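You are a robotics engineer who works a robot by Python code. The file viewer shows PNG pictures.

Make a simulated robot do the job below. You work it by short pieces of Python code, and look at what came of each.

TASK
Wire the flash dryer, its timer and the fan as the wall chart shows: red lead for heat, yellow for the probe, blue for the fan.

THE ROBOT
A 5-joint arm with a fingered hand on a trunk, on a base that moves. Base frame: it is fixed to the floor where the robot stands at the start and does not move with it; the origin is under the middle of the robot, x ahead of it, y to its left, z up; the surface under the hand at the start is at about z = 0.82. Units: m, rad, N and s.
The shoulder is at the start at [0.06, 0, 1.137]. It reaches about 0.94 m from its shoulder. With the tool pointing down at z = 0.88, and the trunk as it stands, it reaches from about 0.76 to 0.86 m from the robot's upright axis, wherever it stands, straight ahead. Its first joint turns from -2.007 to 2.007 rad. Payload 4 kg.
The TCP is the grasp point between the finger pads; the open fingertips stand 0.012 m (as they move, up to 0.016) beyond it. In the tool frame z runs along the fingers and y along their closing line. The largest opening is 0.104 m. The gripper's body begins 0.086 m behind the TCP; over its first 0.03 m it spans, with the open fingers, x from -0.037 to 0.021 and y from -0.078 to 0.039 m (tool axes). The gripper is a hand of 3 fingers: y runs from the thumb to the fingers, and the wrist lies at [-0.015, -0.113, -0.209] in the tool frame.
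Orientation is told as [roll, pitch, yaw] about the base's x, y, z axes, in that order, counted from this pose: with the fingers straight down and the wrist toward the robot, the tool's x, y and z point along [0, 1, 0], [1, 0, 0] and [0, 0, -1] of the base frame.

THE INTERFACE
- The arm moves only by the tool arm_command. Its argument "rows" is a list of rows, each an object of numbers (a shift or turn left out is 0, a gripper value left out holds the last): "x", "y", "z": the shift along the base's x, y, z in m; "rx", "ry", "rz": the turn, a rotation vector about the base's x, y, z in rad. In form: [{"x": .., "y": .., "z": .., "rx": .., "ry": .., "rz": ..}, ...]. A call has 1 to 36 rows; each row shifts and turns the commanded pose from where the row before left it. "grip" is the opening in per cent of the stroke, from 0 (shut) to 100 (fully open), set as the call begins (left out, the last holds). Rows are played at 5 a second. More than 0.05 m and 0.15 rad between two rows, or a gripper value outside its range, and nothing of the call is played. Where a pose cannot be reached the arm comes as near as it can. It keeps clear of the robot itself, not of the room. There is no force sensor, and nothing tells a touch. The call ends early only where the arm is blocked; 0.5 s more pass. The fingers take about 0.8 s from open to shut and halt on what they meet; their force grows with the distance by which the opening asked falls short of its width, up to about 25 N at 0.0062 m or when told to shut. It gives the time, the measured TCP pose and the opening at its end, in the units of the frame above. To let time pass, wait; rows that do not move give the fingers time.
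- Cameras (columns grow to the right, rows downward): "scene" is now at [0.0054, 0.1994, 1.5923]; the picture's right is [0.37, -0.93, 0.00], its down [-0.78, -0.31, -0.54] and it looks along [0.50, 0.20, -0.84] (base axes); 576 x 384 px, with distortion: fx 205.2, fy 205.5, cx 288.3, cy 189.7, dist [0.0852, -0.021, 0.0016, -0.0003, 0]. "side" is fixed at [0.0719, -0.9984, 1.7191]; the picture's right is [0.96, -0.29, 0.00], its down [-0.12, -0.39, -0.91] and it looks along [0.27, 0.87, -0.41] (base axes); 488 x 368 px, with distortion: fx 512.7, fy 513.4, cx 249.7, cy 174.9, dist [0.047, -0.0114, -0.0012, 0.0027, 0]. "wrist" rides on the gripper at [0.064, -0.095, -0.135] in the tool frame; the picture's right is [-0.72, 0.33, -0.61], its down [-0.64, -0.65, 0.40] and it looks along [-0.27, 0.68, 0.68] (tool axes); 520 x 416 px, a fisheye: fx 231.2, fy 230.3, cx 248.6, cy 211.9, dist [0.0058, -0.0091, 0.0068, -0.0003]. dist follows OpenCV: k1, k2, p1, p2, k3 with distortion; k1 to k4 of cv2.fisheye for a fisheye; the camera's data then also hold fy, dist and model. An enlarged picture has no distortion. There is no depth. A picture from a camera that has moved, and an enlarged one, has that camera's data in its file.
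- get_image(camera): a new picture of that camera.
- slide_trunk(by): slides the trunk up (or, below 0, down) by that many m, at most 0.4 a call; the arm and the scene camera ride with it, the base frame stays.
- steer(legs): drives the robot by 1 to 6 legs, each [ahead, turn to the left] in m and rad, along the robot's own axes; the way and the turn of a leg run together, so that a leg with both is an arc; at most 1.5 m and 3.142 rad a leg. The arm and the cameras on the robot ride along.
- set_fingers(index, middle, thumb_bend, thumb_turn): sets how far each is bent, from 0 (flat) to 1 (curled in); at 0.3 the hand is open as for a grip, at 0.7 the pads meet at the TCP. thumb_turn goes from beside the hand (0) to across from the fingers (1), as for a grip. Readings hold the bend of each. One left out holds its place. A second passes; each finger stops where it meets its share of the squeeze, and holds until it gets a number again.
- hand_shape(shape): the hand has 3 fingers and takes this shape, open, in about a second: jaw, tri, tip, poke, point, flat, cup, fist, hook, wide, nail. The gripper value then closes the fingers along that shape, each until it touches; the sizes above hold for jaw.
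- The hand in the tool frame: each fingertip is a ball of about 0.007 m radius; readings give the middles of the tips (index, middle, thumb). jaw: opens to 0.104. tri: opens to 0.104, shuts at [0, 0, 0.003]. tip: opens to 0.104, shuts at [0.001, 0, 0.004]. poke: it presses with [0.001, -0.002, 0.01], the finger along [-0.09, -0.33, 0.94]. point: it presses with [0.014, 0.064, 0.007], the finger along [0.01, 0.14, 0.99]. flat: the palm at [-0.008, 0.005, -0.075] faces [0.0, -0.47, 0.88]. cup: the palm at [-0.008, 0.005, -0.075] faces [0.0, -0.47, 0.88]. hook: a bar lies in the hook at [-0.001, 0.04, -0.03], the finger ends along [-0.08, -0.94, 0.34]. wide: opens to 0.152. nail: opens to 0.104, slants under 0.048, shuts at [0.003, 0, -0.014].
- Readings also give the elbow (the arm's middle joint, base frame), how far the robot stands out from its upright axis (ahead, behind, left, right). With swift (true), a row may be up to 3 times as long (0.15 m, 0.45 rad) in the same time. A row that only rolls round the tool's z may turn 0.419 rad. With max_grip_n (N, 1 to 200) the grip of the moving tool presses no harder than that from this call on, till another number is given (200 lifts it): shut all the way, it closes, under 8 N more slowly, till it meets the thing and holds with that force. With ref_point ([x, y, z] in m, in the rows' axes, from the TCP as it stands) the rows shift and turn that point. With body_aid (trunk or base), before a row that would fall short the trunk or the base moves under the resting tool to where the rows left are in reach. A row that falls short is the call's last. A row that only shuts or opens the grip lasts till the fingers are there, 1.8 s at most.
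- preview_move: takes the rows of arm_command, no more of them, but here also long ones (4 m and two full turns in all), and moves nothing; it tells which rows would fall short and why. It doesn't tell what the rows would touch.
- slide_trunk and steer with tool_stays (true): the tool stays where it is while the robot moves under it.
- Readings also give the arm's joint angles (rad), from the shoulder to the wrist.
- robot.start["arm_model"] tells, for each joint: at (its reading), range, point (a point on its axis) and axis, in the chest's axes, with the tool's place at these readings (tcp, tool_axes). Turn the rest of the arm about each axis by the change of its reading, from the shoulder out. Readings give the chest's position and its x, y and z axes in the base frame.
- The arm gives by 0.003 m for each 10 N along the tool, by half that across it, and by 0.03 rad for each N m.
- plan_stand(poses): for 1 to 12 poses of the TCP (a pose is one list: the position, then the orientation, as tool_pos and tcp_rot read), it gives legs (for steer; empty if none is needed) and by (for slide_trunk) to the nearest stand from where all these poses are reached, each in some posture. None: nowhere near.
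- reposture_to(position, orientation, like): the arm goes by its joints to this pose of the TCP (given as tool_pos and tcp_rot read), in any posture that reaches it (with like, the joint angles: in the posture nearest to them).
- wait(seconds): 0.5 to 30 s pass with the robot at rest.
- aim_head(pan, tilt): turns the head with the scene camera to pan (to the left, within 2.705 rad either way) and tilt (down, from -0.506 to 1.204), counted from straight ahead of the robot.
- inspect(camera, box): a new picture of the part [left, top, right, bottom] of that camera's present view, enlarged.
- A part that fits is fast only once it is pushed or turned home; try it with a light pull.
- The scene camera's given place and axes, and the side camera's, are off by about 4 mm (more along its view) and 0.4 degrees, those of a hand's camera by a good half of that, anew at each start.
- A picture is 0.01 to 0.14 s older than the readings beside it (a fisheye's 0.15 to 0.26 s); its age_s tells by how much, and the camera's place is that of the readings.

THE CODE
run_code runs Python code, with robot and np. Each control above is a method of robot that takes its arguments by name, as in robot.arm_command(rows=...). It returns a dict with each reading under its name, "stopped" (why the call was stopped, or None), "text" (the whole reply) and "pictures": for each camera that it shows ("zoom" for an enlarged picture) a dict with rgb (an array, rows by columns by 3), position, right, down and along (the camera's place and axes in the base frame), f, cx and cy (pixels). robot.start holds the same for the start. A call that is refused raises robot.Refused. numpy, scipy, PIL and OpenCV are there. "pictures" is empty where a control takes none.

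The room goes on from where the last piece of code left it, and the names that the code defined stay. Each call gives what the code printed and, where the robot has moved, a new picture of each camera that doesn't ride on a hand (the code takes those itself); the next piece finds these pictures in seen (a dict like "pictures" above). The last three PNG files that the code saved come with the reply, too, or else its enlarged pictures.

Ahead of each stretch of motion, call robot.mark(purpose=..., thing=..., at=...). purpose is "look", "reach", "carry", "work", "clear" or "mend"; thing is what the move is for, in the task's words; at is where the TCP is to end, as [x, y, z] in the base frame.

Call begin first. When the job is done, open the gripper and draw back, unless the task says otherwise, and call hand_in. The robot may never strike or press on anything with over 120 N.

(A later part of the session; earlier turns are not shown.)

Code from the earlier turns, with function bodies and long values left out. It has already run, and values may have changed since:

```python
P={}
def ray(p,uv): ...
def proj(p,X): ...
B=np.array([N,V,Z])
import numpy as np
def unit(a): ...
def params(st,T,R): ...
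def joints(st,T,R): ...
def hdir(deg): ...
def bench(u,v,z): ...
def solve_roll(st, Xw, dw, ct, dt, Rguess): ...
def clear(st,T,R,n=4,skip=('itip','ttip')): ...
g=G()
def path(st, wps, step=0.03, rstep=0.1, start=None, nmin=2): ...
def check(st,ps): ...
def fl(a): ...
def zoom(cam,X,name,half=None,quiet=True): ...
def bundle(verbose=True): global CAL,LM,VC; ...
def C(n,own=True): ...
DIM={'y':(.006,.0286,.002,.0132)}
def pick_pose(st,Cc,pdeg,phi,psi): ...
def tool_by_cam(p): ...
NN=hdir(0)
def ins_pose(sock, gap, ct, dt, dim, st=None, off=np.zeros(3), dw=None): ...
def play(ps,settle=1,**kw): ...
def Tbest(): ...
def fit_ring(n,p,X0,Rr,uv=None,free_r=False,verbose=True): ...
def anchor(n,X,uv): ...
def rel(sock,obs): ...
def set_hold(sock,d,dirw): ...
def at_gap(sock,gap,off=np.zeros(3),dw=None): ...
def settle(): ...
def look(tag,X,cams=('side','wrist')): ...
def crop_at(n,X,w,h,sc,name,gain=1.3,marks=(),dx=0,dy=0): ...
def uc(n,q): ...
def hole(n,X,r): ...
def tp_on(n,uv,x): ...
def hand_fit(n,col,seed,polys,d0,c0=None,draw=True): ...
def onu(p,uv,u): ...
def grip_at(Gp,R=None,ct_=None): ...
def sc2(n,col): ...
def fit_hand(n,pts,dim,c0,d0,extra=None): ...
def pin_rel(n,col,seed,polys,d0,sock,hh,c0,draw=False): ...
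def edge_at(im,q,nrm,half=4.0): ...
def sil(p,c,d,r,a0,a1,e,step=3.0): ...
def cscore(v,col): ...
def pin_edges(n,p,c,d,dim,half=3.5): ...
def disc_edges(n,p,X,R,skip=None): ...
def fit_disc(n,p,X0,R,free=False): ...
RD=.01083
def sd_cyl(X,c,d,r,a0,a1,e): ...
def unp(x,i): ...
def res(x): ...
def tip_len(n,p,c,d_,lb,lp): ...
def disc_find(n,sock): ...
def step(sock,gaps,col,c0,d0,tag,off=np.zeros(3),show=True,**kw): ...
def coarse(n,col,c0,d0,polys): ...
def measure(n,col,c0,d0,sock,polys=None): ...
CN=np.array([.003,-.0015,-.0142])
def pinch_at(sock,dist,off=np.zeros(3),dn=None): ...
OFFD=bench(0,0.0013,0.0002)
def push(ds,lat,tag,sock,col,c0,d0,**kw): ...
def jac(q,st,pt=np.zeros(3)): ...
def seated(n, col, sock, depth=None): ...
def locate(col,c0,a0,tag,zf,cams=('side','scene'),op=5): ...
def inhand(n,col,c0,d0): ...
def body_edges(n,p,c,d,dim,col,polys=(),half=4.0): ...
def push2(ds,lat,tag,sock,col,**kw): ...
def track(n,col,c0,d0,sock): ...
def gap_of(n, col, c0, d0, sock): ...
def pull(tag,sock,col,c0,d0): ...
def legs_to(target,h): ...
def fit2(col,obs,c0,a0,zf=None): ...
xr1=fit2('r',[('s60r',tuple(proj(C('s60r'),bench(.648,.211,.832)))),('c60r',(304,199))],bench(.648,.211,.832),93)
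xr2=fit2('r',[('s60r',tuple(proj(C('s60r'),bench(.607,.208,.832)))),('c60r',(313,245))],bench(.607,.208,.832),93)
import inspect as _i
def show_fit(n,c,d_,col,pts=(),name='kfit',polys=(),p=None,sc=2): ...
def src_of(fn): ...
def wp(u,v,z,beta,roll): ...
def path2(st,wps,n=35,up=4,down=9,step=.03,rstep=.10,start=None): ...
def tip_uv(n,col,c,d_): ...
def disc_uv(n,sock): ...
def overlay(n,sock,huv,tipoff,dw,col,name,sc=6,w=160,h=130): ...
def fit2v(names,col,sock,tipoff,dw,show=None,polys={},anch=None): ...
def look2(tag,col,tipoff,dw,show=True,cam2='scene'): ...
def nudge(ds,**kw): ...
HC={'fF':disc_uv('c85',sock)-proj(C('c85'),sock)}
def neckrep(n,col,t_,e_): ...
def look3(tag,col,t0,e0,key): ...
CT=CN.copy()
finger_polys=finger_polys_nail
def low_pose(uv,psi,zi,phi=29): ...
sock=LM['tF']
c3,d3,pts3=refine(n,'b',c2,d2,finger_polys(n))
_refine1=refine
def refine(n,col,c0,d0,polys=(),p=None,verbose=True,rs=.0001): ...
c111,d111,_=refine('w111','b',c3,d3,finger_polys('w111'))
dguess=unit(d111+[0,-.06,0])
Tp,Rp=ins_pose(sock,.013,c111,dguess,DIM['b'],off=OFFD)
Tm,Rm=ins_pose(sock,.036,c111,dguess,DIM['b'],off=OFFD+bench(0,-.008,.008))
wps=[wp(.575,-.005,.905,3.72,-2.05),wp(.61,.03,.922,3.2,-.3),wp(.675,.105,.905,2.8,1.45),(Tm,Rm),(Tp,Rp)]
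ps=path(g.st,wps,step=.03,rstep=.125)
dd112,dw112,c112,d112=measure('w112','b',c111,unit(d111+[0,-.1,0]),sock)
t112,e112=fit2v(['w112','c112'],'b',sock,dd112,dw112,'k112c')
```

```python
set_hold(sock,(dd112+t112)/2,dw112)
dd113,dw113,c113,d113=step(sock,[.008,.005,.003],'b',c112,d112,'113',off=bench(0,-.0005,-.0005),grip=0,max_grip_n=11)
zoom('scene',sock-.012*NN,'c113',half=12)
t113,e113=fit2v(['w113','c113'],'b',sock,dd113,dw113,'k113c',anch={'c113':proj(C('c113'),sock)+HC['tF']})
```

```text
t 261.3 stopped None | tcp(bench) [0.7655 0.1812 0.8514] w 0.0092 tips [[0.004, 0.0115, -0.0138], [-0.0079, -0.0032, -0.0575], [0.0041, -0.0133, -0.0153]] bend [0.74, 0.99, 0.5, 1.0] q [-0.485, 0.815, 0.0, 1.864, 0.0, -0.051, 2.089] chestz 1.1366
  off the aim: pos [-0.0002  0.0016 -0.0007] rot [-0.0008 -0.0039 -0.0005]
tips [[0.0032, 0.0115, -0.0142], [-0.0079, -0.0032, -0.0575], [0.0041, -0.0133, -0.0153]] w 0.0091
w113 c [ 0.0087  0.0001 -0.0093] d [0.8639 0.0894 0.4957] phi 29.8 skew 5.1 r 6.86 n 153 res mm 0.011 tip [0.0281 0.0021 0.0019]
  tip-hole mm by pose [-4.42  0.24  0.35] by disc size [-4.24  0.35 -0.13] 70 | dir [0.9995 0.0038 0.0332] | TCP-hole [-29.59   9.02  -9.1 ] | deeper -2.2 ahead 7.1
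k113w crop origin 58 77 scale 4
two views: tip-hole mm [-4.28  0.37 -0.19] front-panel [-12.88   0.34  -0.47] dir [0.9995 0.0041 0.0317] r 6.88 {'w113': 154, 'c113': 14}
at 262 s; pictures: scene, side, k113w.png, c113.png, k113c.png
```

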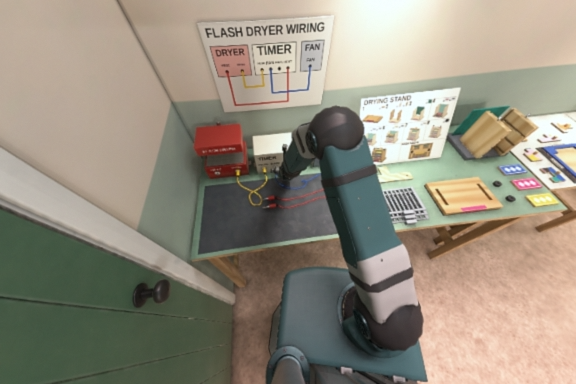

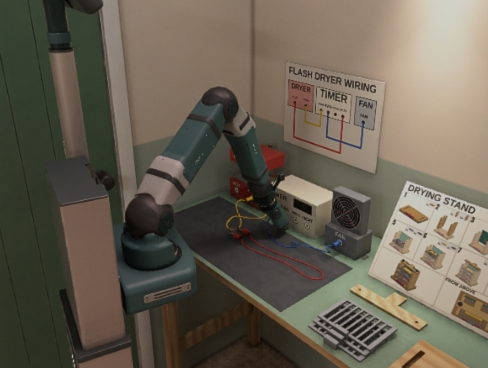

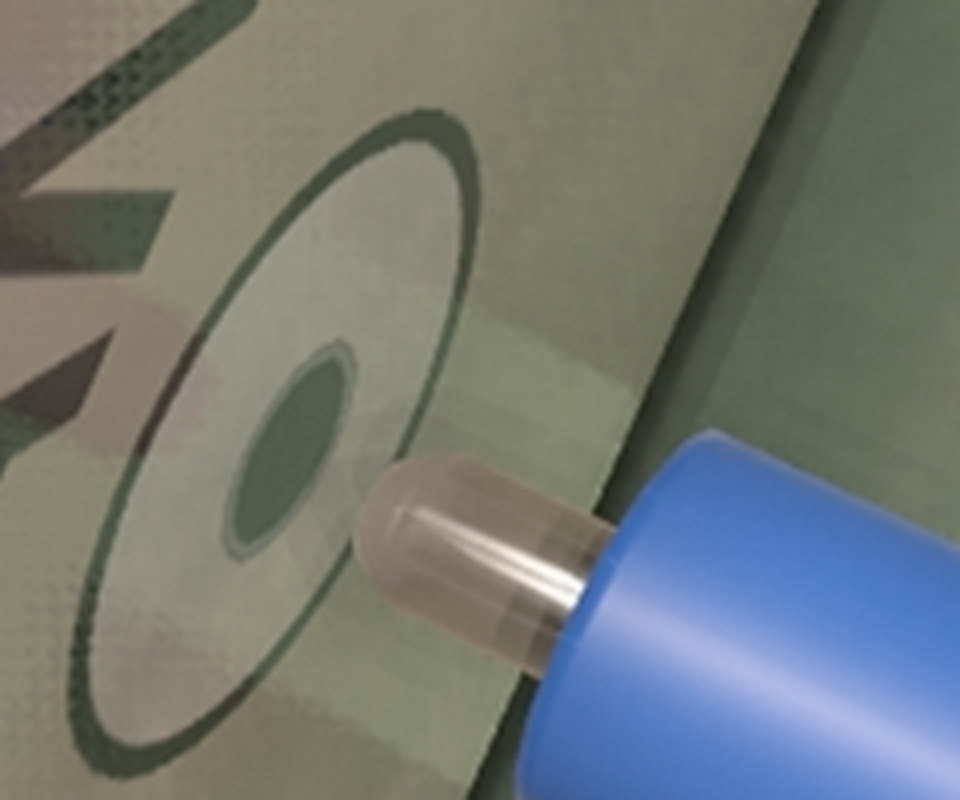

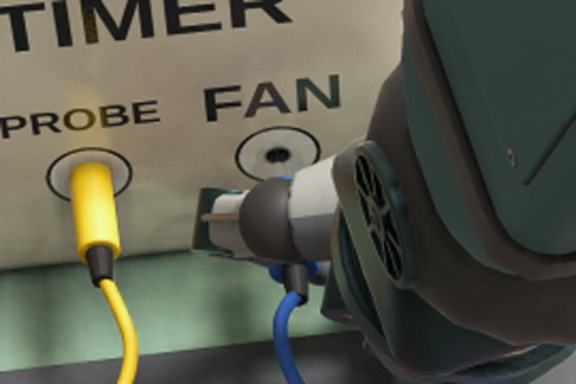

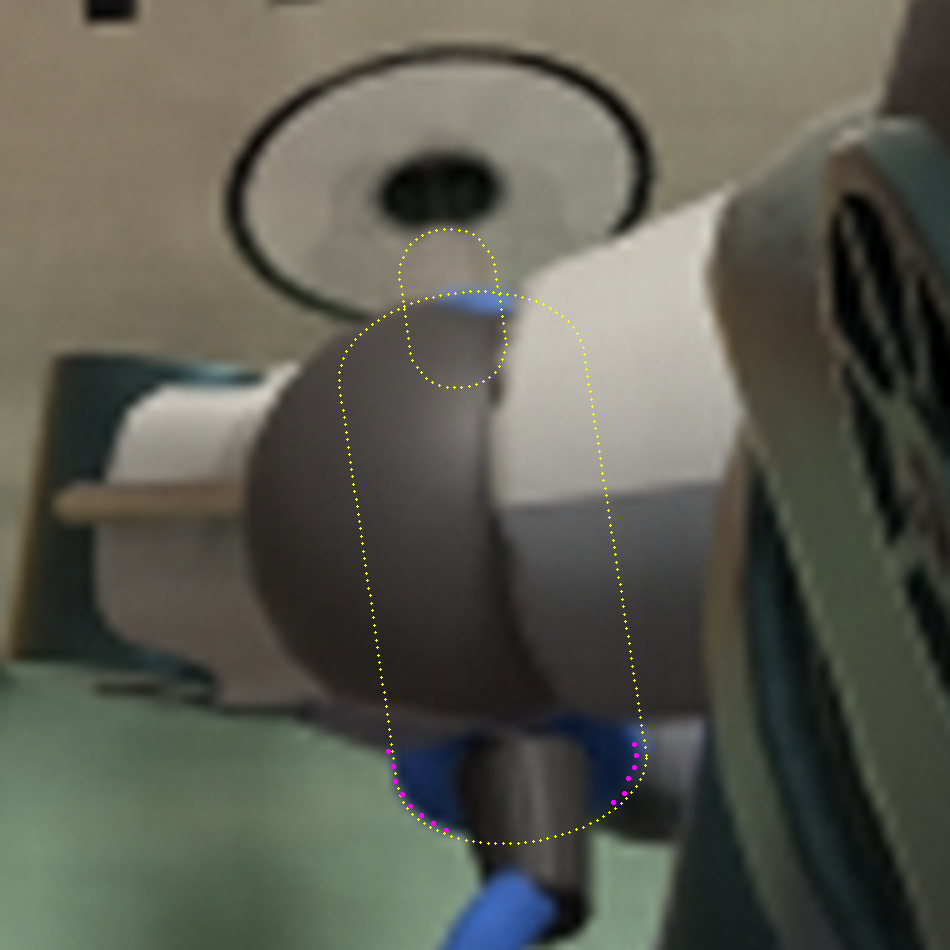

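```python
robot.mark(purpose='work',thing='blue lead, plug into the timer FAN socket',at=[float(x) for x in at_gap(sock,-.0086)[0]])
set_hold(sock,bench(-.00428,.00036,-.0001),bench(1,.004,.028))
play([at_gap(sock,x,bench(0,-.0001,-.0001)) for x in (.002,0,-.0015,-.003)],settle=0);settle()
def look4(tag,col,t0,e0,key,show=True):
    zoom('wrist',sock-(.016+DIM[col][3]*.5)*NN,'w'+tag,half=46);zoom('scene',sock-.012*NN,'c'+tag,half=12);Tb,Rb=Tbest();g.off=Tb-g.Tc
    print(g.r['fingertips'],g.r['gripper_width'],'arm off',(B@g.off*1000).round(1))
    t_,e_=fit2v(['w'+tag,'c'+tag],col,sock,t0,e0,'k'+tag+'c',anch={'c'+tag:proj(C('c'+tag),sock)+HC[key]})
    n='w'+tag;Tq,Rq=tool_by_cam(P[n]);p=C(n,False);o_,dd=ray(p,disc_find(n,sock));X0=o_+dd*((sock-o_)@dd);Xs,_,_=fit_disc(n,p,X0,RD)
    cw=Xs+t_-e_*(DIM[col][1]/2+DIM[col][3]);c=Rq.T@(cw-Tq);d_=Rq.T@e_;t=np.array(g.r['fingertips']);m=(t[0]+t[2])/2;up=np.cross(unit(t[0]-t[2]),d_);up*=-np.sign(up[2])
    rear=t_-e_*(DIM[col][1]+DIM[col][3])
    print('  in hand c',c,'d',d_,'deeper',round((c-m)@up*1000,1),'ahead',round((c-m)@d_*1000,1),'| tips mid - hole',(B@(Tq+Rq@m-Xs)*1000).round(1),'rear',(B@rear*1000).round(1),'cmd pinch',(B@(g.Tc+g.Rc@CT-sock)*1000).round(1));g.c,g.d=c,d_
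    if show: crop_at('w'+tag,sock-.012*NN,330,260,3,'k'+tag+'w',1.2,dx=20)
    return t_,e_
t114,e114=look4('114','b',bench(.001,0,0),NN,'tF')
```

```text
t 263.1 stopped None | tcp(bench) [0.7722 0.1797 0.8523] w 0.009 tips [[0.0032, 0.0115, -0.0142], [-0.0079, -0.0032, -0.0575], [0.0041, -0.0133, -0.0153]] bend [0.74, 1.0, 0.5, 1.0] q [-0.48, 0.822, 0.0, 1.822, 0.0, 0.014, 2.086] chestz 1.1366
  off the aim: pos [-0.0006  0.0005 -0.0004] rot [-0.0021 -0.0019  0.0011]
[[0.0032, 0.0115, -0.0142], [-0.0077, -0.0012, -0.0582], [0.0029, -0.0126, -0.0165]] 0.0084 arm off [-0.3  0.  -0.8]
two views: tip-hole mm [ 1.5   0.01 -0.08] front-panel [-7.1  -0.37 -0.06] dir [ 0.999   0.0446 -0.003 ] r 6.88 {'w114': 140, 'c114': 18}
  in hand c [ 0.0077 -0.     -0.0095] d [0.8458 0.0642 0.5295] deeper -2.4 ahead 7.1 | tips mid - hole [-28.   -3.    1.8] rear [-34.9  -1.6   0. ] cmd pinch [-27.4  -2.    2.1]
k114w crop origin 43 81 scale 3
at 264 s; pictures: scene, side, c114.png, k114c.png, k114w.png
```

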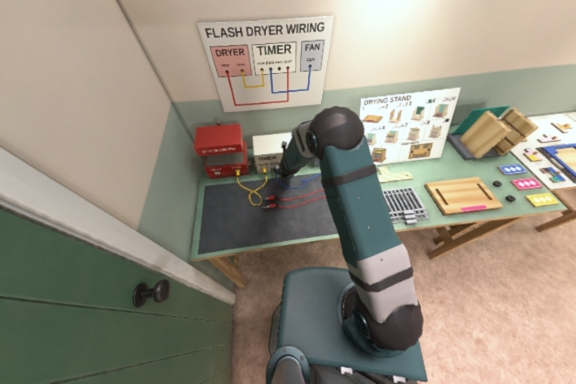

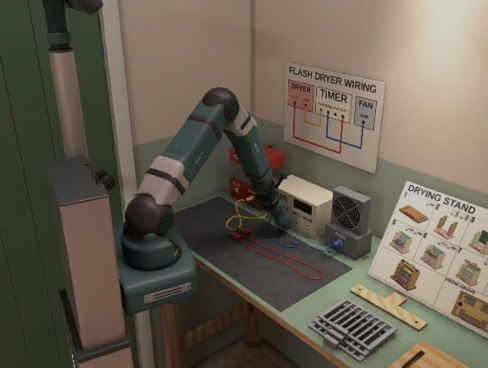

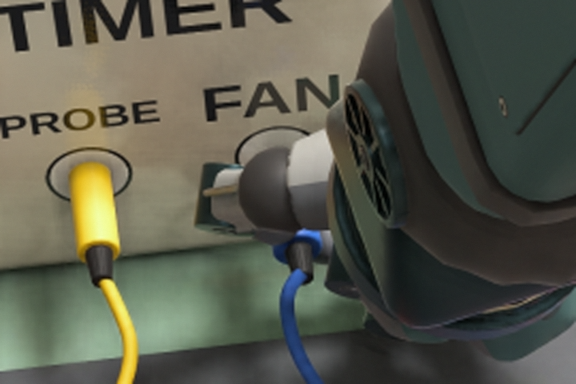

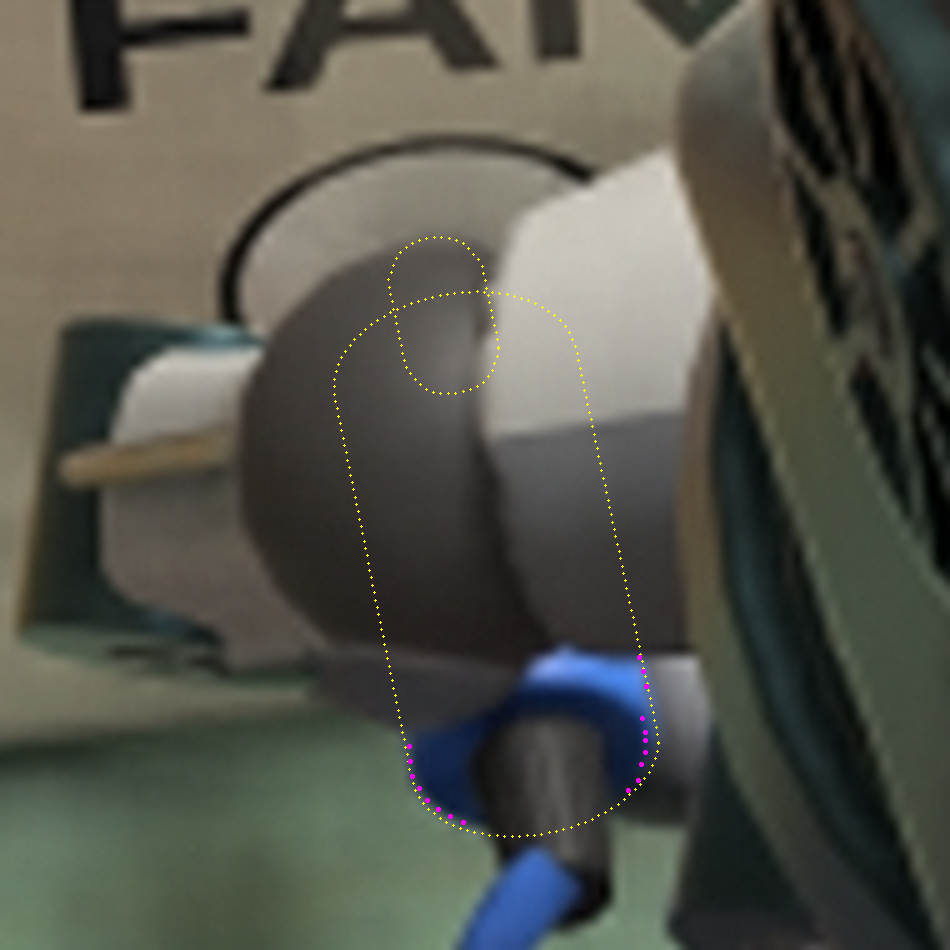

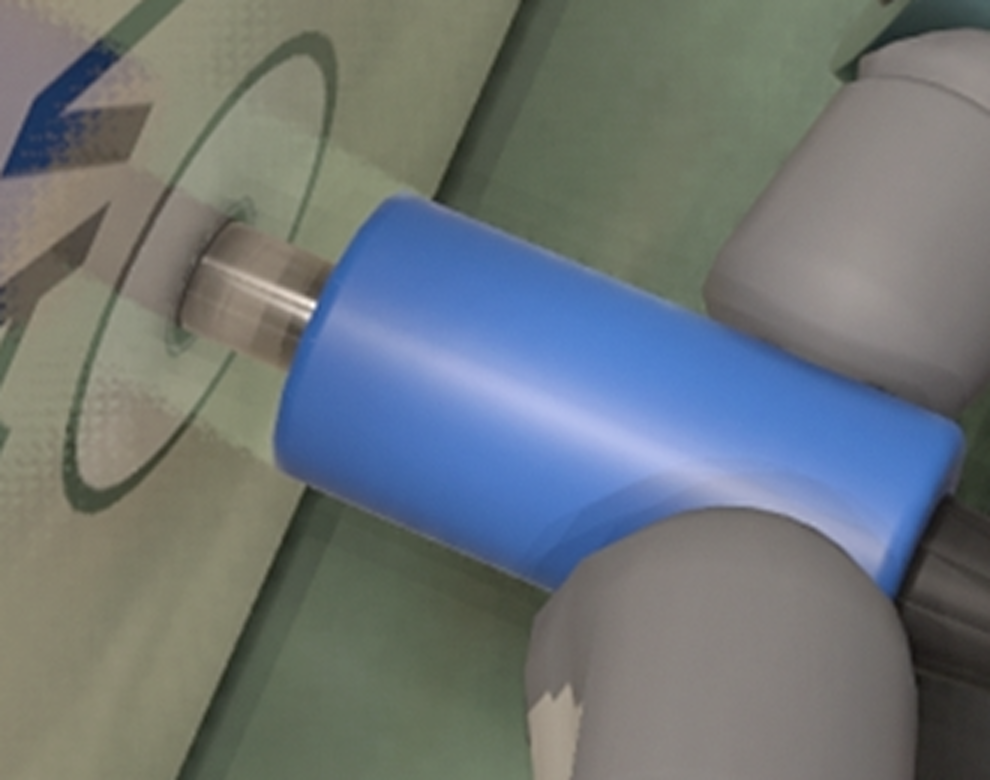

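```python
DT=g.d.copy();mT=CN.copy()
def nudge(ds,**kw):
    T_,R_=g.Tc.copy(),g.Rc.copy()
    play([solve_roll(g.st,T_+R_@mT+x,R_@DT,mT,DT,R_) for x in ds],settle=0,**kw);settle()
nudge([bench(.0012,.001,.0001),bench(.0025,.0018,.0003),bench(.0038,.0024,.0005),bench(.005,.0028,.0007)],grip=0,max_grip_n=13)
t115,e115=look4('115','b',bench(.004,0,0),NN,'tF')
```

```text
t 264.8 stopped None | tcp(bench) [0.7741 0.181  0.8525] w 0.0083 tips [[0.003, 0.0106, -0.0134], [-0.0077, -0.0012, -0.0582], [0.0022, -0.0122, -0.0152]] bend [0.74, 1.0, 0.5, 1.0] q [-0.482, 0.827, 0.0, 1.808, 0.0, 0.026, 2.091] chestz 1.1366
  off the aim: pos [-0.0037 -0.001  -0.001 ] rot [-0.0012  0.0032  0.0032]
[[0.003, 0.0106, -0.0134], [-0.0077, -0.0012, -0.0582], [0.0025, -0.0121, -0.0156]] 0.0083 arm off [-3.5 -0.6 -1.6]
two views: tip-hole mm [ 3.34  0.21 -0.88] front-panel [-5.26  0.38 -0.81] dir [ 0.9998 -0.0195 -0.0073] r 6.93 {'w115': 142, 'c115': 20}
  in hand c [ 0.0071  0.0007 -0.0098] d [0.8656 0.1094 0.4886] deeper -1.9 ahead 6.2 | tips mid - hole [-25.4  -0.1   1.3] rear [-33.1   0.9  -0.6] cmd pinch [-22.4   0.8   2.8]
k115w crop origin 45 81 scale 3
at 265 s; pictures: scene, side, c115.png, k115c.png, k115w.png
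```

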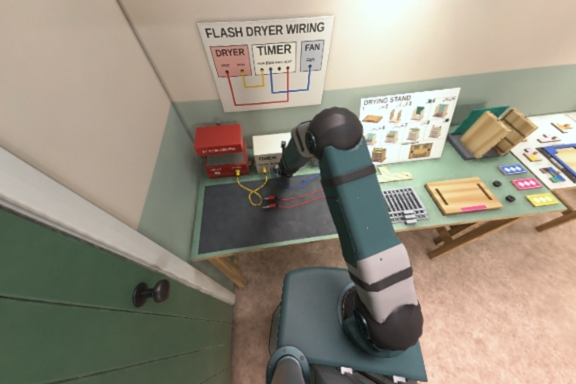

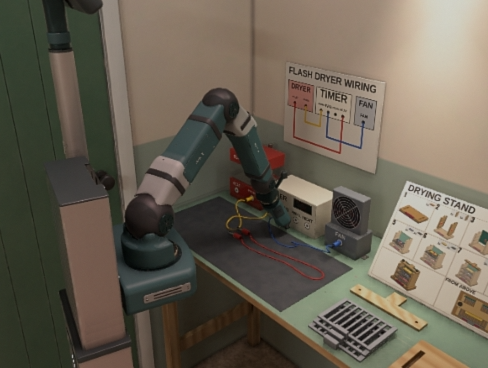

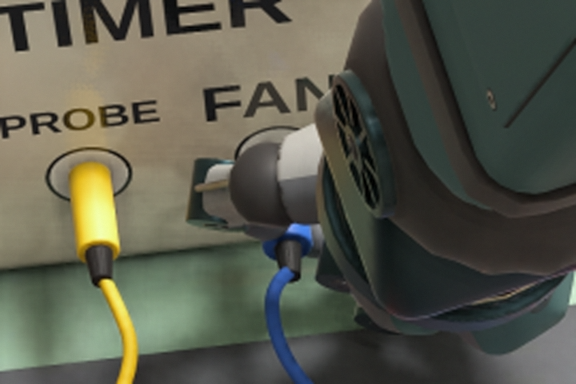

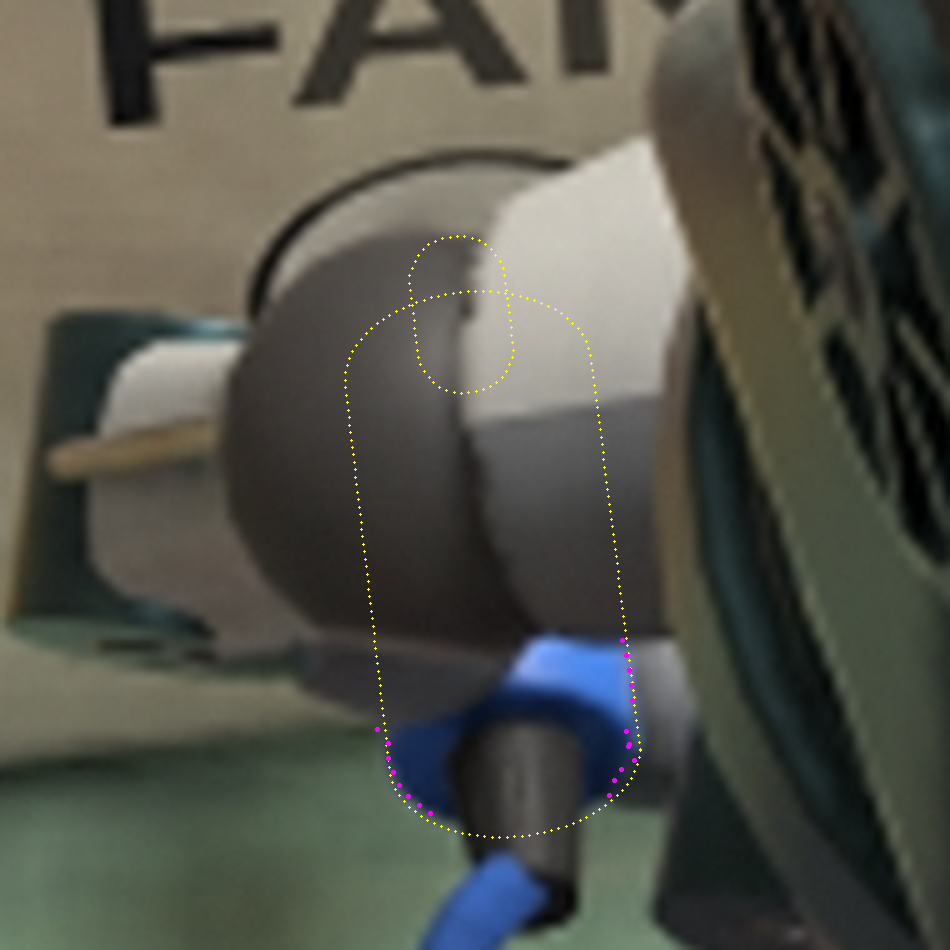

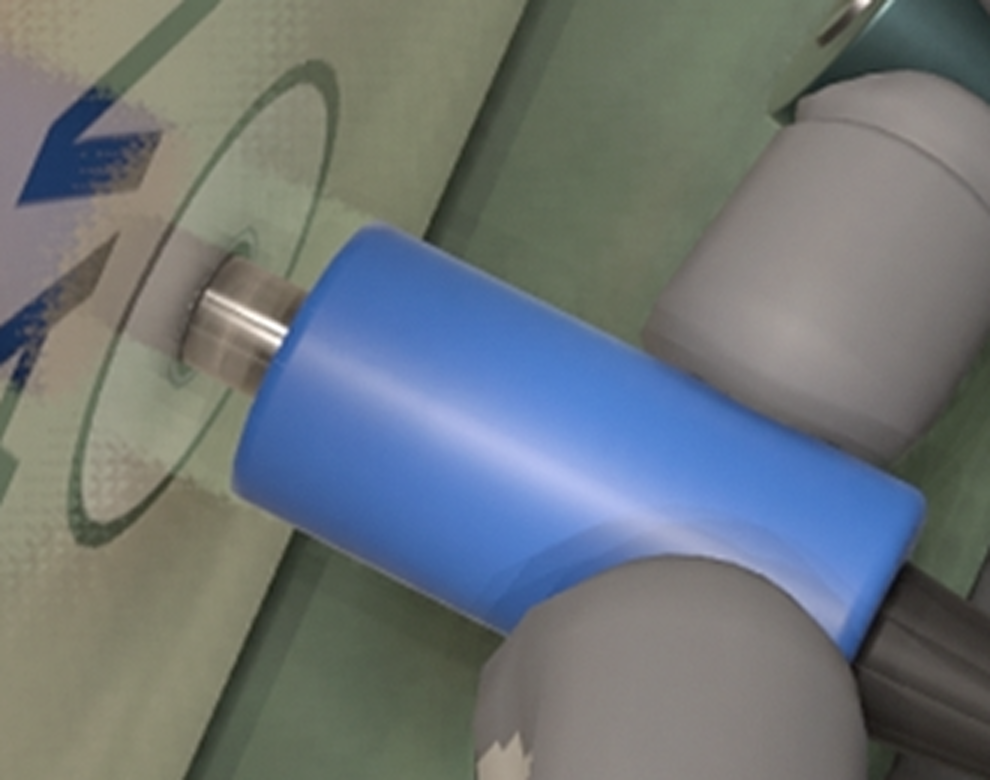

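```python
print(clear(g.st,g.T+NN*.008,g.R,3))
nudge([bench(.0015,-.0001,.0002),bench(.003,-.0002,.0004),bench(.0045,-.0003,.0006),bench(.006,-.0003,.0007)],grip=0,max_grip_n=15)
t116,e116=look4('116','b',bench(.007,0,0),NN,'tF')
```

```text
[(0.007, 'iPIP', 'timer'), (0.0075, 'iPIP', 'table'), (0.0101, 'iDIP', 'timer')]
t 266.4 stopped None | tcp(bench) [0.7798 0.1812 0.8522] w 0.0091 tips [[0.0032, 0.0109, -0.0138], [-0.0077, -0.0012, -0.0582], [0.0022, -0.0116, -0.0163]] bend [0.74, 1.0, 0.5, 1.0] q [-0.48, 0.838, 0.0, 1.784, 0.0, 0.04, 2.089] chestz 1.1366
  off the aim: pos [-0.004  -0.0005 -0.0019] rot [-0.0016  0.0023  0.0014]
[[0.0032, 0.0109, -0.0138], [-0.0077, -0.0012, -0.0582], [0.0022, -0.0116, -0.0163]] 0.0091 arm off [-4.  -0.2 -1.9]
two views: tip-hole mm [ 8.23  0.49 -1.77] front-panel [-0.35  0.35 -1.24] dir [ 0.998   0.0161 -0.0614] r 6.93 {'w116': 136, 'c116': 21}
  in hand c [ 0.0061  0.0006 -0.0105] d [0.8316 0.1227 0.5417] deeper -1.9 ahead 5.4 | tips mid - hole [-19.5  -1.1   1.5] rear [-28.2  -0.1   0.5] cmd pinch [-16.4   0.5   3.5]
k116w crop origin 42 81 scale 3
at 267 s; pictures: scene, side, c116.png, k116c.png, k116w.png
```

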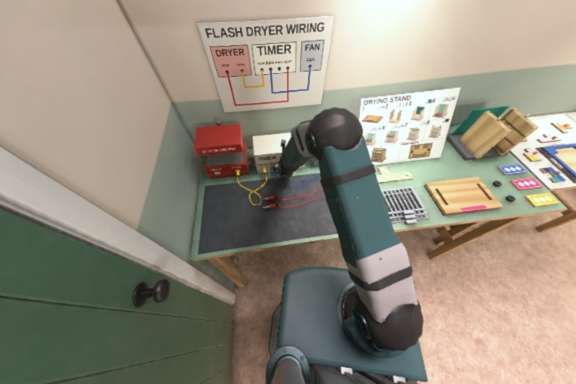

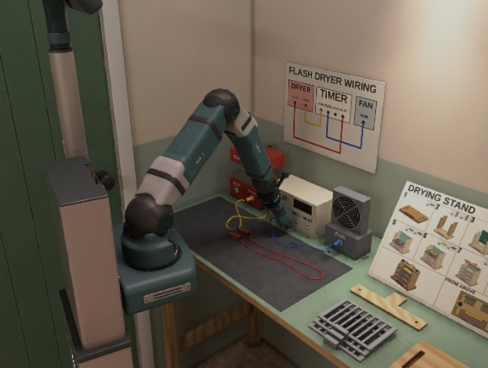

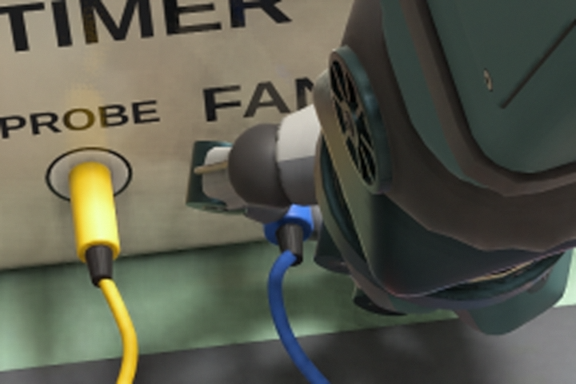

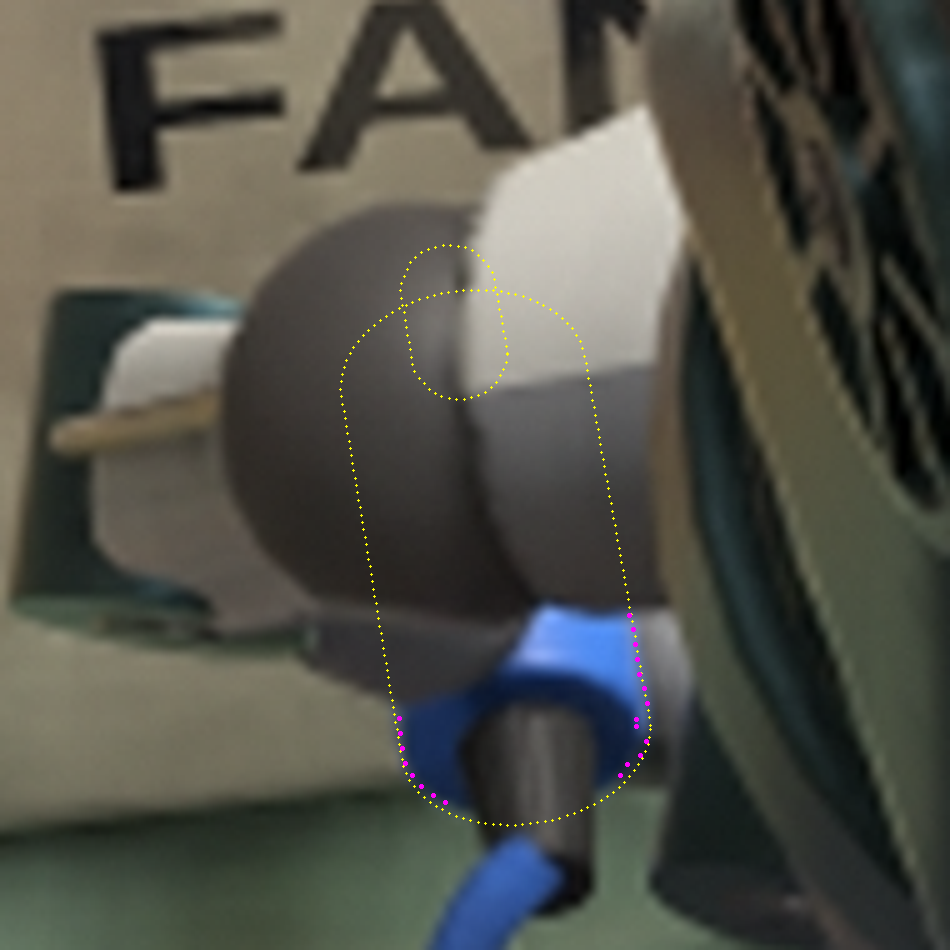

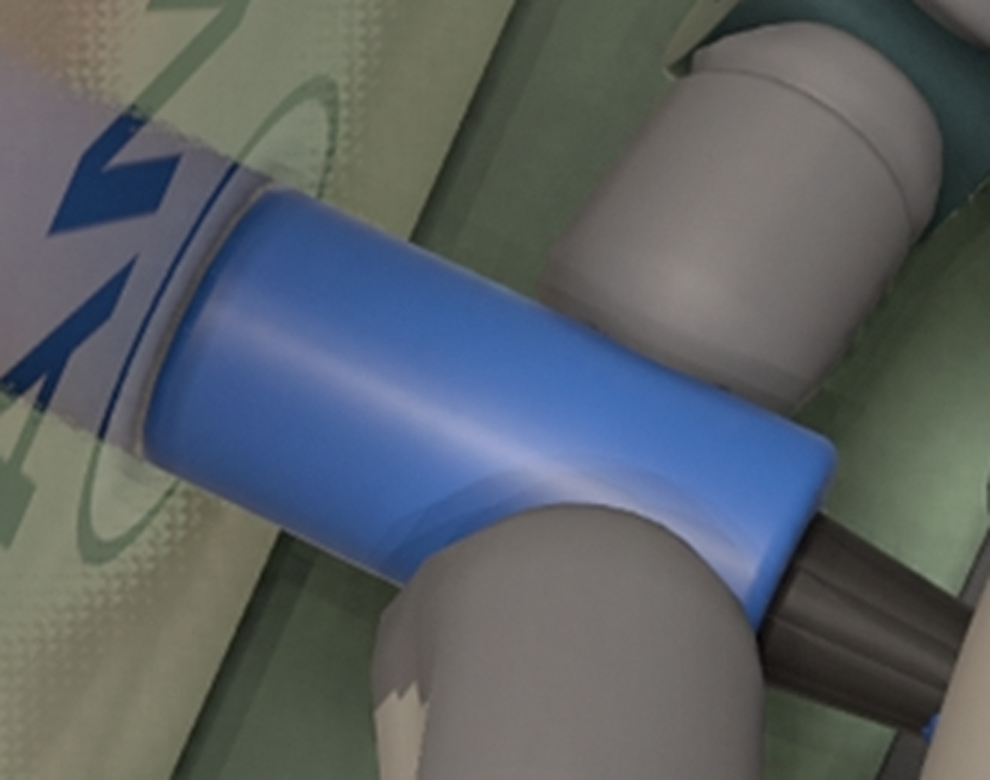

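```python
_s=_i.getsource(fit2v).replace("(x[5]-dim[0]+.0001)/1e-4]","(x[5]-dim[0]+.00004)/1e-4,np.tile((c_+d2*((sock+.002*NN-c_)@NN)/(d2@NN)-sock-.002*NN)/1e-4,12 if INHOLE[0] else 0)]").replace("def fit2v","def fit2v")
INHOLE=[True];exec(_s)
t116,e116=fit2v(['w116','c116'],'b',sock,bench(.008,0,0),NN,None,anch={'c116':proj(C('c116'),sock)+HC['tF']})
nudge([bench(.0012,.0002,.0001),bench(.0025,.0004,.0002)])
t117,e117=look4('117','b',bench(.0085,0,0),NN,'tF')
```

```text
two views: tip-hole mm [ 8.28  0.07 -0.03] front-panel [-0.32  0.04  0.03] dir [ 1.      0.0033 -0.0068] r 6.91 {'w116': 135, 'c116': 22}
t 267.6 stopped None | tcp(bench) [0.7801 0.1812 0.8522] w 0.0092 tips [[0.0032, 0.0109, -0.0138], [-0.0077, -0.0012, -0.0582], [0.0022, -0.0116, -0.0163]] bend [0.74, 1.0, 0.5, 1.0] q [-0.48, 0.84, 0.0, 1.78, 0.0, 0.045, 2.089] chestz 1.1366
  off the aim: pos [-0.0062 -0.0009 -0.0021] rot [-0.0017  0.0051  0.0013]
[[0.0032, 0.0109, -0.0138], [-0.0077, -0.0012, -0.0582], [0.0022, -0.0116, -0.0163]] 0.0092 arm off [-5.7 -0.7 -2.2]
two views: tip-hole mm [8.63 0.02 0.  ] front-panel [ 0.03  0.05 -0.  ] dir [ 1.    -0.004  0.   ] r 6.9 {'w117': 136, 'c117': 20}
  in hand c [ 0.0062  0.0008 -0.0105] d [0.8654 0.0903 0.4927] deeper -2.1 ahead 5.3 | tips mid - hole [-19.2  -1.    2. ] rear [-27.8   0.2  -0. ] cmd pinch [-13.9   0.9   3.7]
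k117w crop origin 39 77 scale 3
at 268 s; pictures: scene, side, c117.png, k117c.png, k117w.png
```

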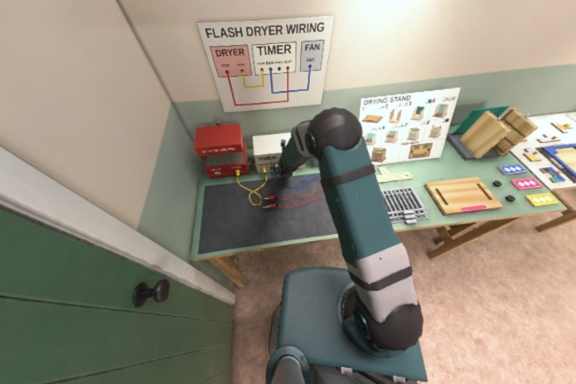

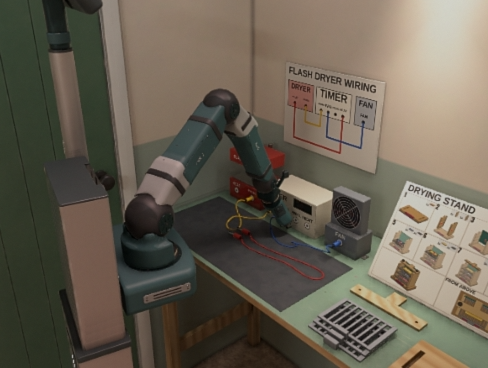

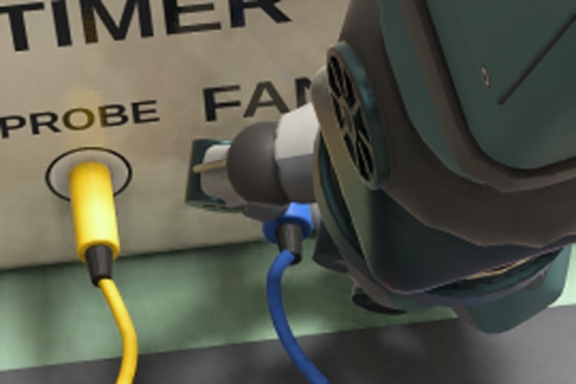

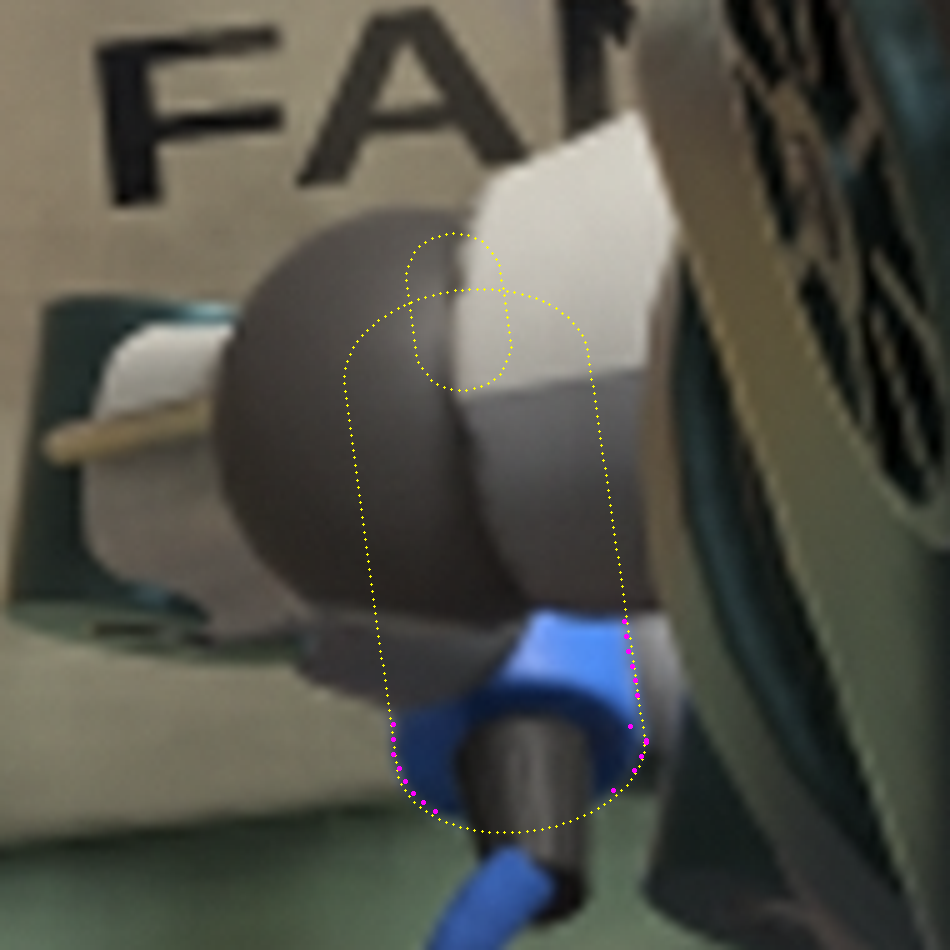

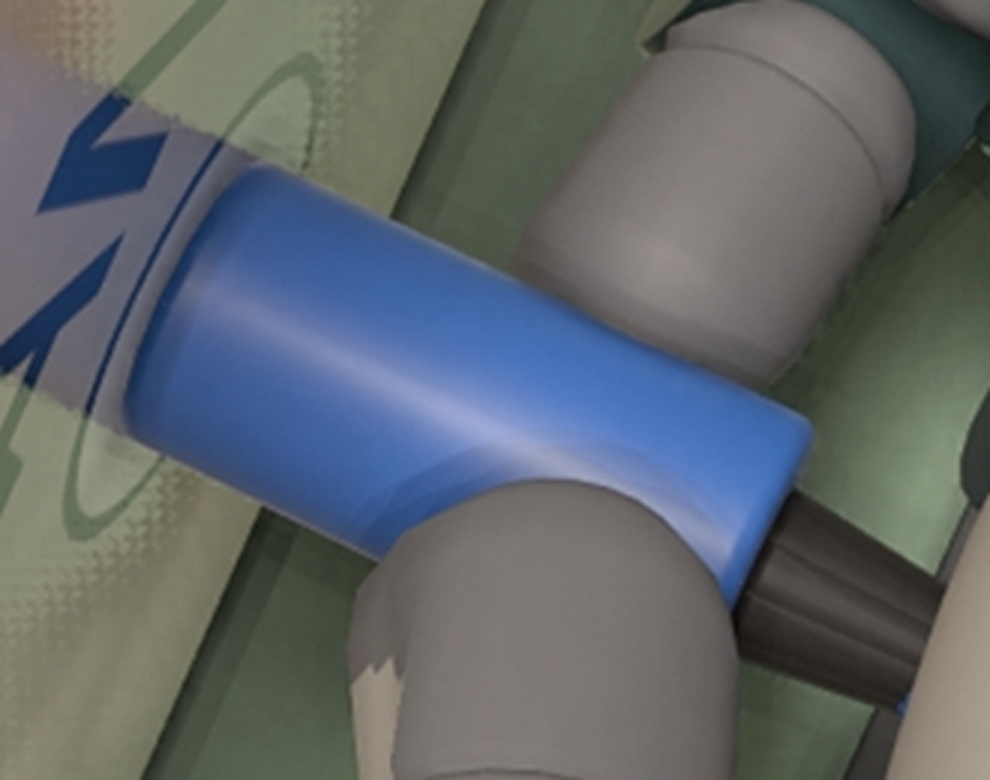

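```python
nudge([bench(-.003,-.0008,-.0009),bench(-.0058,-.0015,-.0018),bench(-.0072,-.0018,-.0021),bench(-.0084,-.002,-.0023)],grip=0,max_grip_n=6)
t118,e118=look4('118','b',bench(.0085,0,0),NN,'tF')
xr1n=locate('r',xr1[:3],xr1[3],'119',.8299);xr2n=locate('r',xr2[:3],xr2[3],'120',.8299)
```

```text
t 269.3 stopped None | tcp(bench) [0.7798 0.1805 0.8513] w 0.0092 tips [[0.0032, 0.0109, -0.0138], [-0.0077, -0.0012, -0.0582], [0.0036, -0.013, -0.0153]] bend [0.74, 1.0, 0.5, 1.0] q [-0.48, 0.834, 0.0, 1.796, 0.0, 0.028, 2.086] chestz 1.1367
  off the aim: pos [ 0.0019  0.0004 -0.0007] rot [ 0.001  -0.0009  0.0058]
[[0.0032, 0.0109, -0.0138], [-0.0076, -0.0027, -0.0592], [0.0036, -0.013, -0.0153]] 0.0093 arm off [ 1.7  1.1 -0.4]
two views: tip-hole mm [ 8.55 -0.06 -0.01] front-panel [-0.05  0.07  0.01] dir [ 0.9999 -0.0151 -0.0022] r 6.86 {'w118': 135, 'c118': 19}
  in hand c [ 0.0078  0.0002 -0.0096] d [0.8654 0.1054 0.4897] deeper -2.0 ahead 6.4 | tips mid - hole [-20.4  -0.7   1.9] rear [-27.9   0.5   0.1] cmd pinch [-22.3  -1.1   1.4]
k118w crop origin 37 81 scale 3
fit [0.6475 0.2098 0.8312] [93.3498 -0.3911  0.0081  0.0289] med res mm 0.08855352805104288
fit [0.6079 0.207  0.8312] [93.8743 -0.3633  0.0079  0.0289] med res mm 0.13608031951480135
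at 270 s; pictures: scene, side, c119.png, s120.png, c120.png
```

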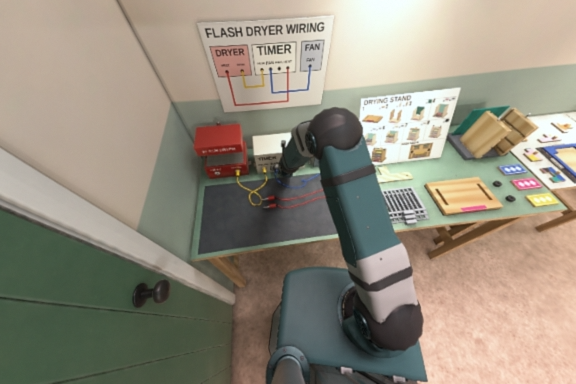

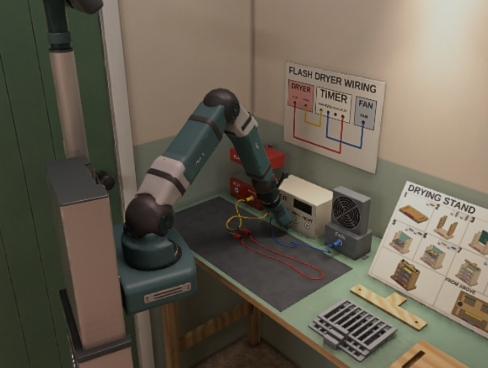

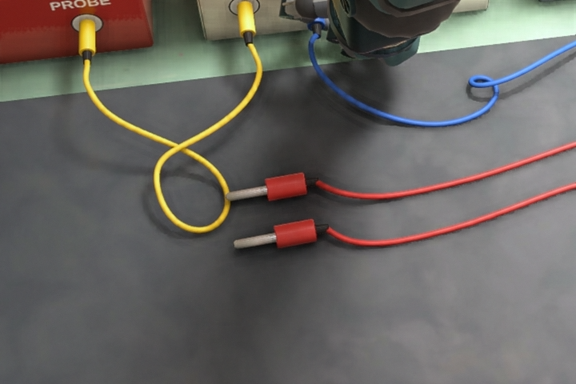

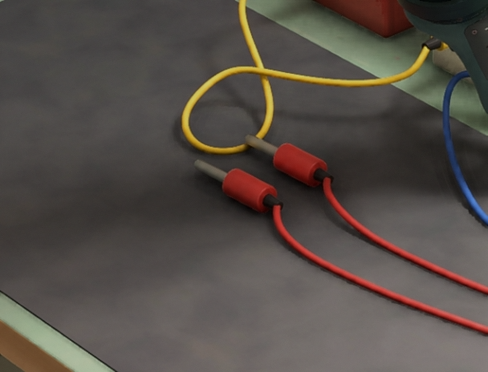

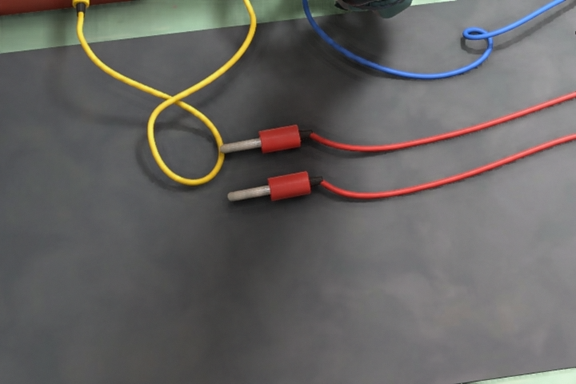

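```python
DIM['r']=(.0079,.02786,.0032,.030)
def segd(A_,B_,r_,c,d_):
    X=A_+np.outer(np.linspace(0,1,25),B_-A_)
    body=sd_cyl(X,c,d_,.008,-.014,.014,.0008);neck=sd_cyl(X,c,d_,.0048,-.024,-.014,.0005);pin=sd_cyl(X,c,d_,.0032,.014,.044,.0005)
    return round(float(np.minimum(np.minimum(body,neck),pin).min()-r_)*1000,1)
def hand_vs(T_,R_,half,c,d_):
    e=half-.013;W=lambda x:T_+R_@np.array(x)
    it,iD,iP=W((.002,half,-.014)),W((.003,.028+e,-.024)),W((.009,.048+e*.4,-.034));tt_,tI=W((.002,-half,-.015)),W((.001,-.037-e*.8,-.022))
    return dict(idist=segd(it,iD,.0078,c,d_),imid=segd(iD,iP,.008,c,d_),mid=segd(W((-.014,.031,-.036)),W((-.011,.002,-.035)),.008,c,d_),thumb=segd(tt_,tI,.0083,c,d_))
cr1=xr1n[:3]+bench(0,.0015,0);cr1[2]=.830;cr2=xr2n[:3]+bench(0,.0015,0);cr2[2]=.830
for phi in (30,34,38):
  for psi in (.5,-4):
    for back in (.002,.005):
        Cc=cr2-back*hdir(93.9);Cc[2]=.8305+.018*np.sin(np.radians(max(-psi,0)))
        T_,R_,a_=pick_pose(g.st,Cc,80,phi,psi)
        print(phi,psi,back,round(a_,1),hand_vs(T_,R_,.0185,cr1,hdir(93.4)),'own',hand_vs(T_,R_,.0185,cr2,hdir(93.9)),np.round(joints(g.st,T_,R_)[0],2))
for key in ('tH','dH'):
  for phi in (26,30,34,38):
    dt_=unit(np.array([np.cos(np.radians(phi)),.05,np.sin(np.radians(phi))]));T_,R_=ins_pose(LM[key],-.030,CN+dt_*.004,dt_,DIM['r'],off=OFFD)
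    print(key,phi,'psi',round(np.degrees(np.arcsin((B@R_)[2,1])),1),np.round(joints(g.st,T_,R_)[0],2),clear(g.st,T_,R_,4))
zoom('side',bench(.73,.03,.84),'s121',half=40);zoom('scene',bench(.73,.03,.84),'c121',half=20)
```

```text
30 0.5 0.002 76.8 {'idist': -2.8, 'imid': -2.7, 'mid': 11.2, 'thumb': 40.0} own {'idist': 3.1, 'imid': 17.5, 'mid': -1.0, 'thumb': 0.3} [-0.6   0.81  0.    2.33  0.   -0.81  0.76]
30 0.5 0.005 76.5 {'idist': -1.0, 'imid': -0.8, 'mid': 13.5, 'thumb': 39.9} own {'idist': 3.1, 'imid': 18.1, 'mid': 0.2, 'thumb': 0.3} [-0.59  0.81  0.    2.33  0.   -0.81  0.76]
30 -4 0.002 74.2 {'idist': -2.5, 'imid': -2.1, 'mid': 12.1, 'thumb': 39.8} own {'idist': 2.7, 'imid': 17.3, 'mid': -0.2, 'thumb': 0.4} [-0.6   0.78  0.    2.32  0.   -0.7   0.82]
30 -4 0.005 73.8 {'idist': -1.6, 'imid': -2.1, 'mid': 14.5, 'thumb': 39.8} own {'idist': 2.6, 'imid': 18.0, 'mid': 1.1, 'thumb': 0.3} [-0.59  0.78  0.    2.32  0.   -0.71  0.82]
34 0.5 0.002 73.7 {'idist': -1.3, 'imid': -0.8, 'mid': 13.1, 'thumb': 39.8} own {'idist': 2.7, 'imid': 16.9, 'mid': -2.0, 'thumb': 0.1} [-0.6   0.83  0.    2.34  0.   -0.89  0.84]
34 0.5 0.005 73.4 {'idist': -0.2, 'imid': -0.4, 'mid': 15.4, 'thumb': 39.7} own {'idist': 2.7, 'imid': 17.7, 'mid': -0.4, 'thumb': 0.1} [-0.59  0.83  0.    2.35  0.   -0.89  0.84]
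34 -4 0.002 71.2 {'idist': -1.0, 'imid': -1.7, 'mid': 14.2, 'thumb': 39.6} own {'idist': 2.3, 'imid': 16.6, 'mid': -1.3, 'thumb': 0.1} [-0.6   0.8   0.    2.33  0.   -0.79  0.9 ]
34 -4 0.005 70.8 {'idist': -0.9, 'imid': -1.5, 'mid': 16.6, 'thumb': 39.5} own {'idist': 2.2, 'imid': 17.7, 'mid': 0.4, 'thumb': 0.1} [-0.59  0.8   0.    2.34  0.   -0.79  0.9 ]
38 0.5 0.002 71.0 {'idist': 0.1, 'imid': -0.1, 'mid': 14.8, 'thumb': 39.5} own {'idist': 2.4, 'imid': 16.3, 'mid': -2.8, 'thumb': -0.1} [-0.6   0.86  0.    2.35  0.   -0.97  0.91]
38 0.5 0.005 70.7 {'idist': 0.4, 'imid': 0.1, 'mid': 17.2, 'thumb': 39.5} own {'idist': 2.3, 'imid': 17.4, 'mid': -0.9, 'thumb': -0.2} [-0.59  0.86  0.    2.35  0.   -0.97  0.91]
38 -4 0.002 68.5 {'idist': -0.4, 'imid': -1.3, 'mid': 16.1, 'thumb': 39.3} own {'idist': 1.9, 'imid': 16.1, 'mid': -2.1, 'thumb': -0.2} [-0.6   0.83  0.    2.34  0.   -0.87  0.97]
38 -4 0.005 68.2 {'idist': 0.1, 'imid': -0.3, 'mid': 18.4, 'thumb': 39.3} own {'idist': 1.9, 'imid': 17.4, 'mid': -0.1, 'thumb': -0.2} [-0.59  0.83  0.    2.35  0.   -0.87  0.97]
tH 26 psi -40.2 [-0.3   0.82  0.    1.78  0.    0.16  1.87] [(0.0108, 'iDIP', 'timer'), (0.0115, 'iPIP', 'table'), (0.013, 'iPIP', 'timer'), (0.0139, 'tIP', 'timer')]
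tH 30 psi -41.4 [-0.3   0.81  0.    1.82  0.    0.07  1.92] [(0.0102, 'iPIP', 'table'), (0.0114, 'iDIP', 'timer'), (0.0138, 'iPIP', 'timer'), (0.0143, 'tIP', 'timer')]
tH 34 psi -42.7 [-0.3   0.81  0.    1.85  0.   -0.02  1.97] [(0.0087, 'iPIP', 'table'), (0.0119, 'iDIP', 'timer'), (0.0123, 'mPIP', 'table'), (0.0146, 'iPIP', 'timer')]
tH 38 psi -44.4 [-0.31  0.82  0.    1.89  0.   -0.11  2.03] [(0.0069, 'iPIP', 'table'), (0.0101, 'mPIP', 'table'), (0.0125, 'iDIP', 'timer'), (0.0136, 'iDIP', 'table')]
dH 26 psi -55.7 [-0.86  1.08  0.    1.26  0.    0.32  2.48] [(-0.0016, 'iPIP', 'table'), (0.0078, 'iPIP', 'dryer'), (0.0079, 'mPIP', 'table'), (0.0093, 'iDIP', 'table')]
dH 30 psi -59.5 [-0.86  1.07  0.    1.32  0.    0.2   2.55] [(-0.0047, 'iPIP', 'table'), (0.0051, 'mPIP', 'table'), (0.0076, 'iDIP', 'table'), (0.0092, 'iPIP', 'dryer')]
dH 34 psi -63.6 [-0.87  1.06  0.    1.38  0.    0.08  2.63] [(-0.008, 'iPIP', 'table'), (0.0024, 'mPIP', 'table'), (0.0058, 'iDIP', 'table'), (0.0106, 'iPIP', 'dryer')]
dH 38 psi -68.2 [-0.87  1.06  0.    1.42  0.   -0.04  2.72] [(-0.0113, 'iPIP', 'table'), (-0.0, 'mPIP', 'table'), (0.0041, 'iDIP', 'table'), (0.0089, 'iMCP', 'table')]
at 270 s; pictures: s121.png, c121.png
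```

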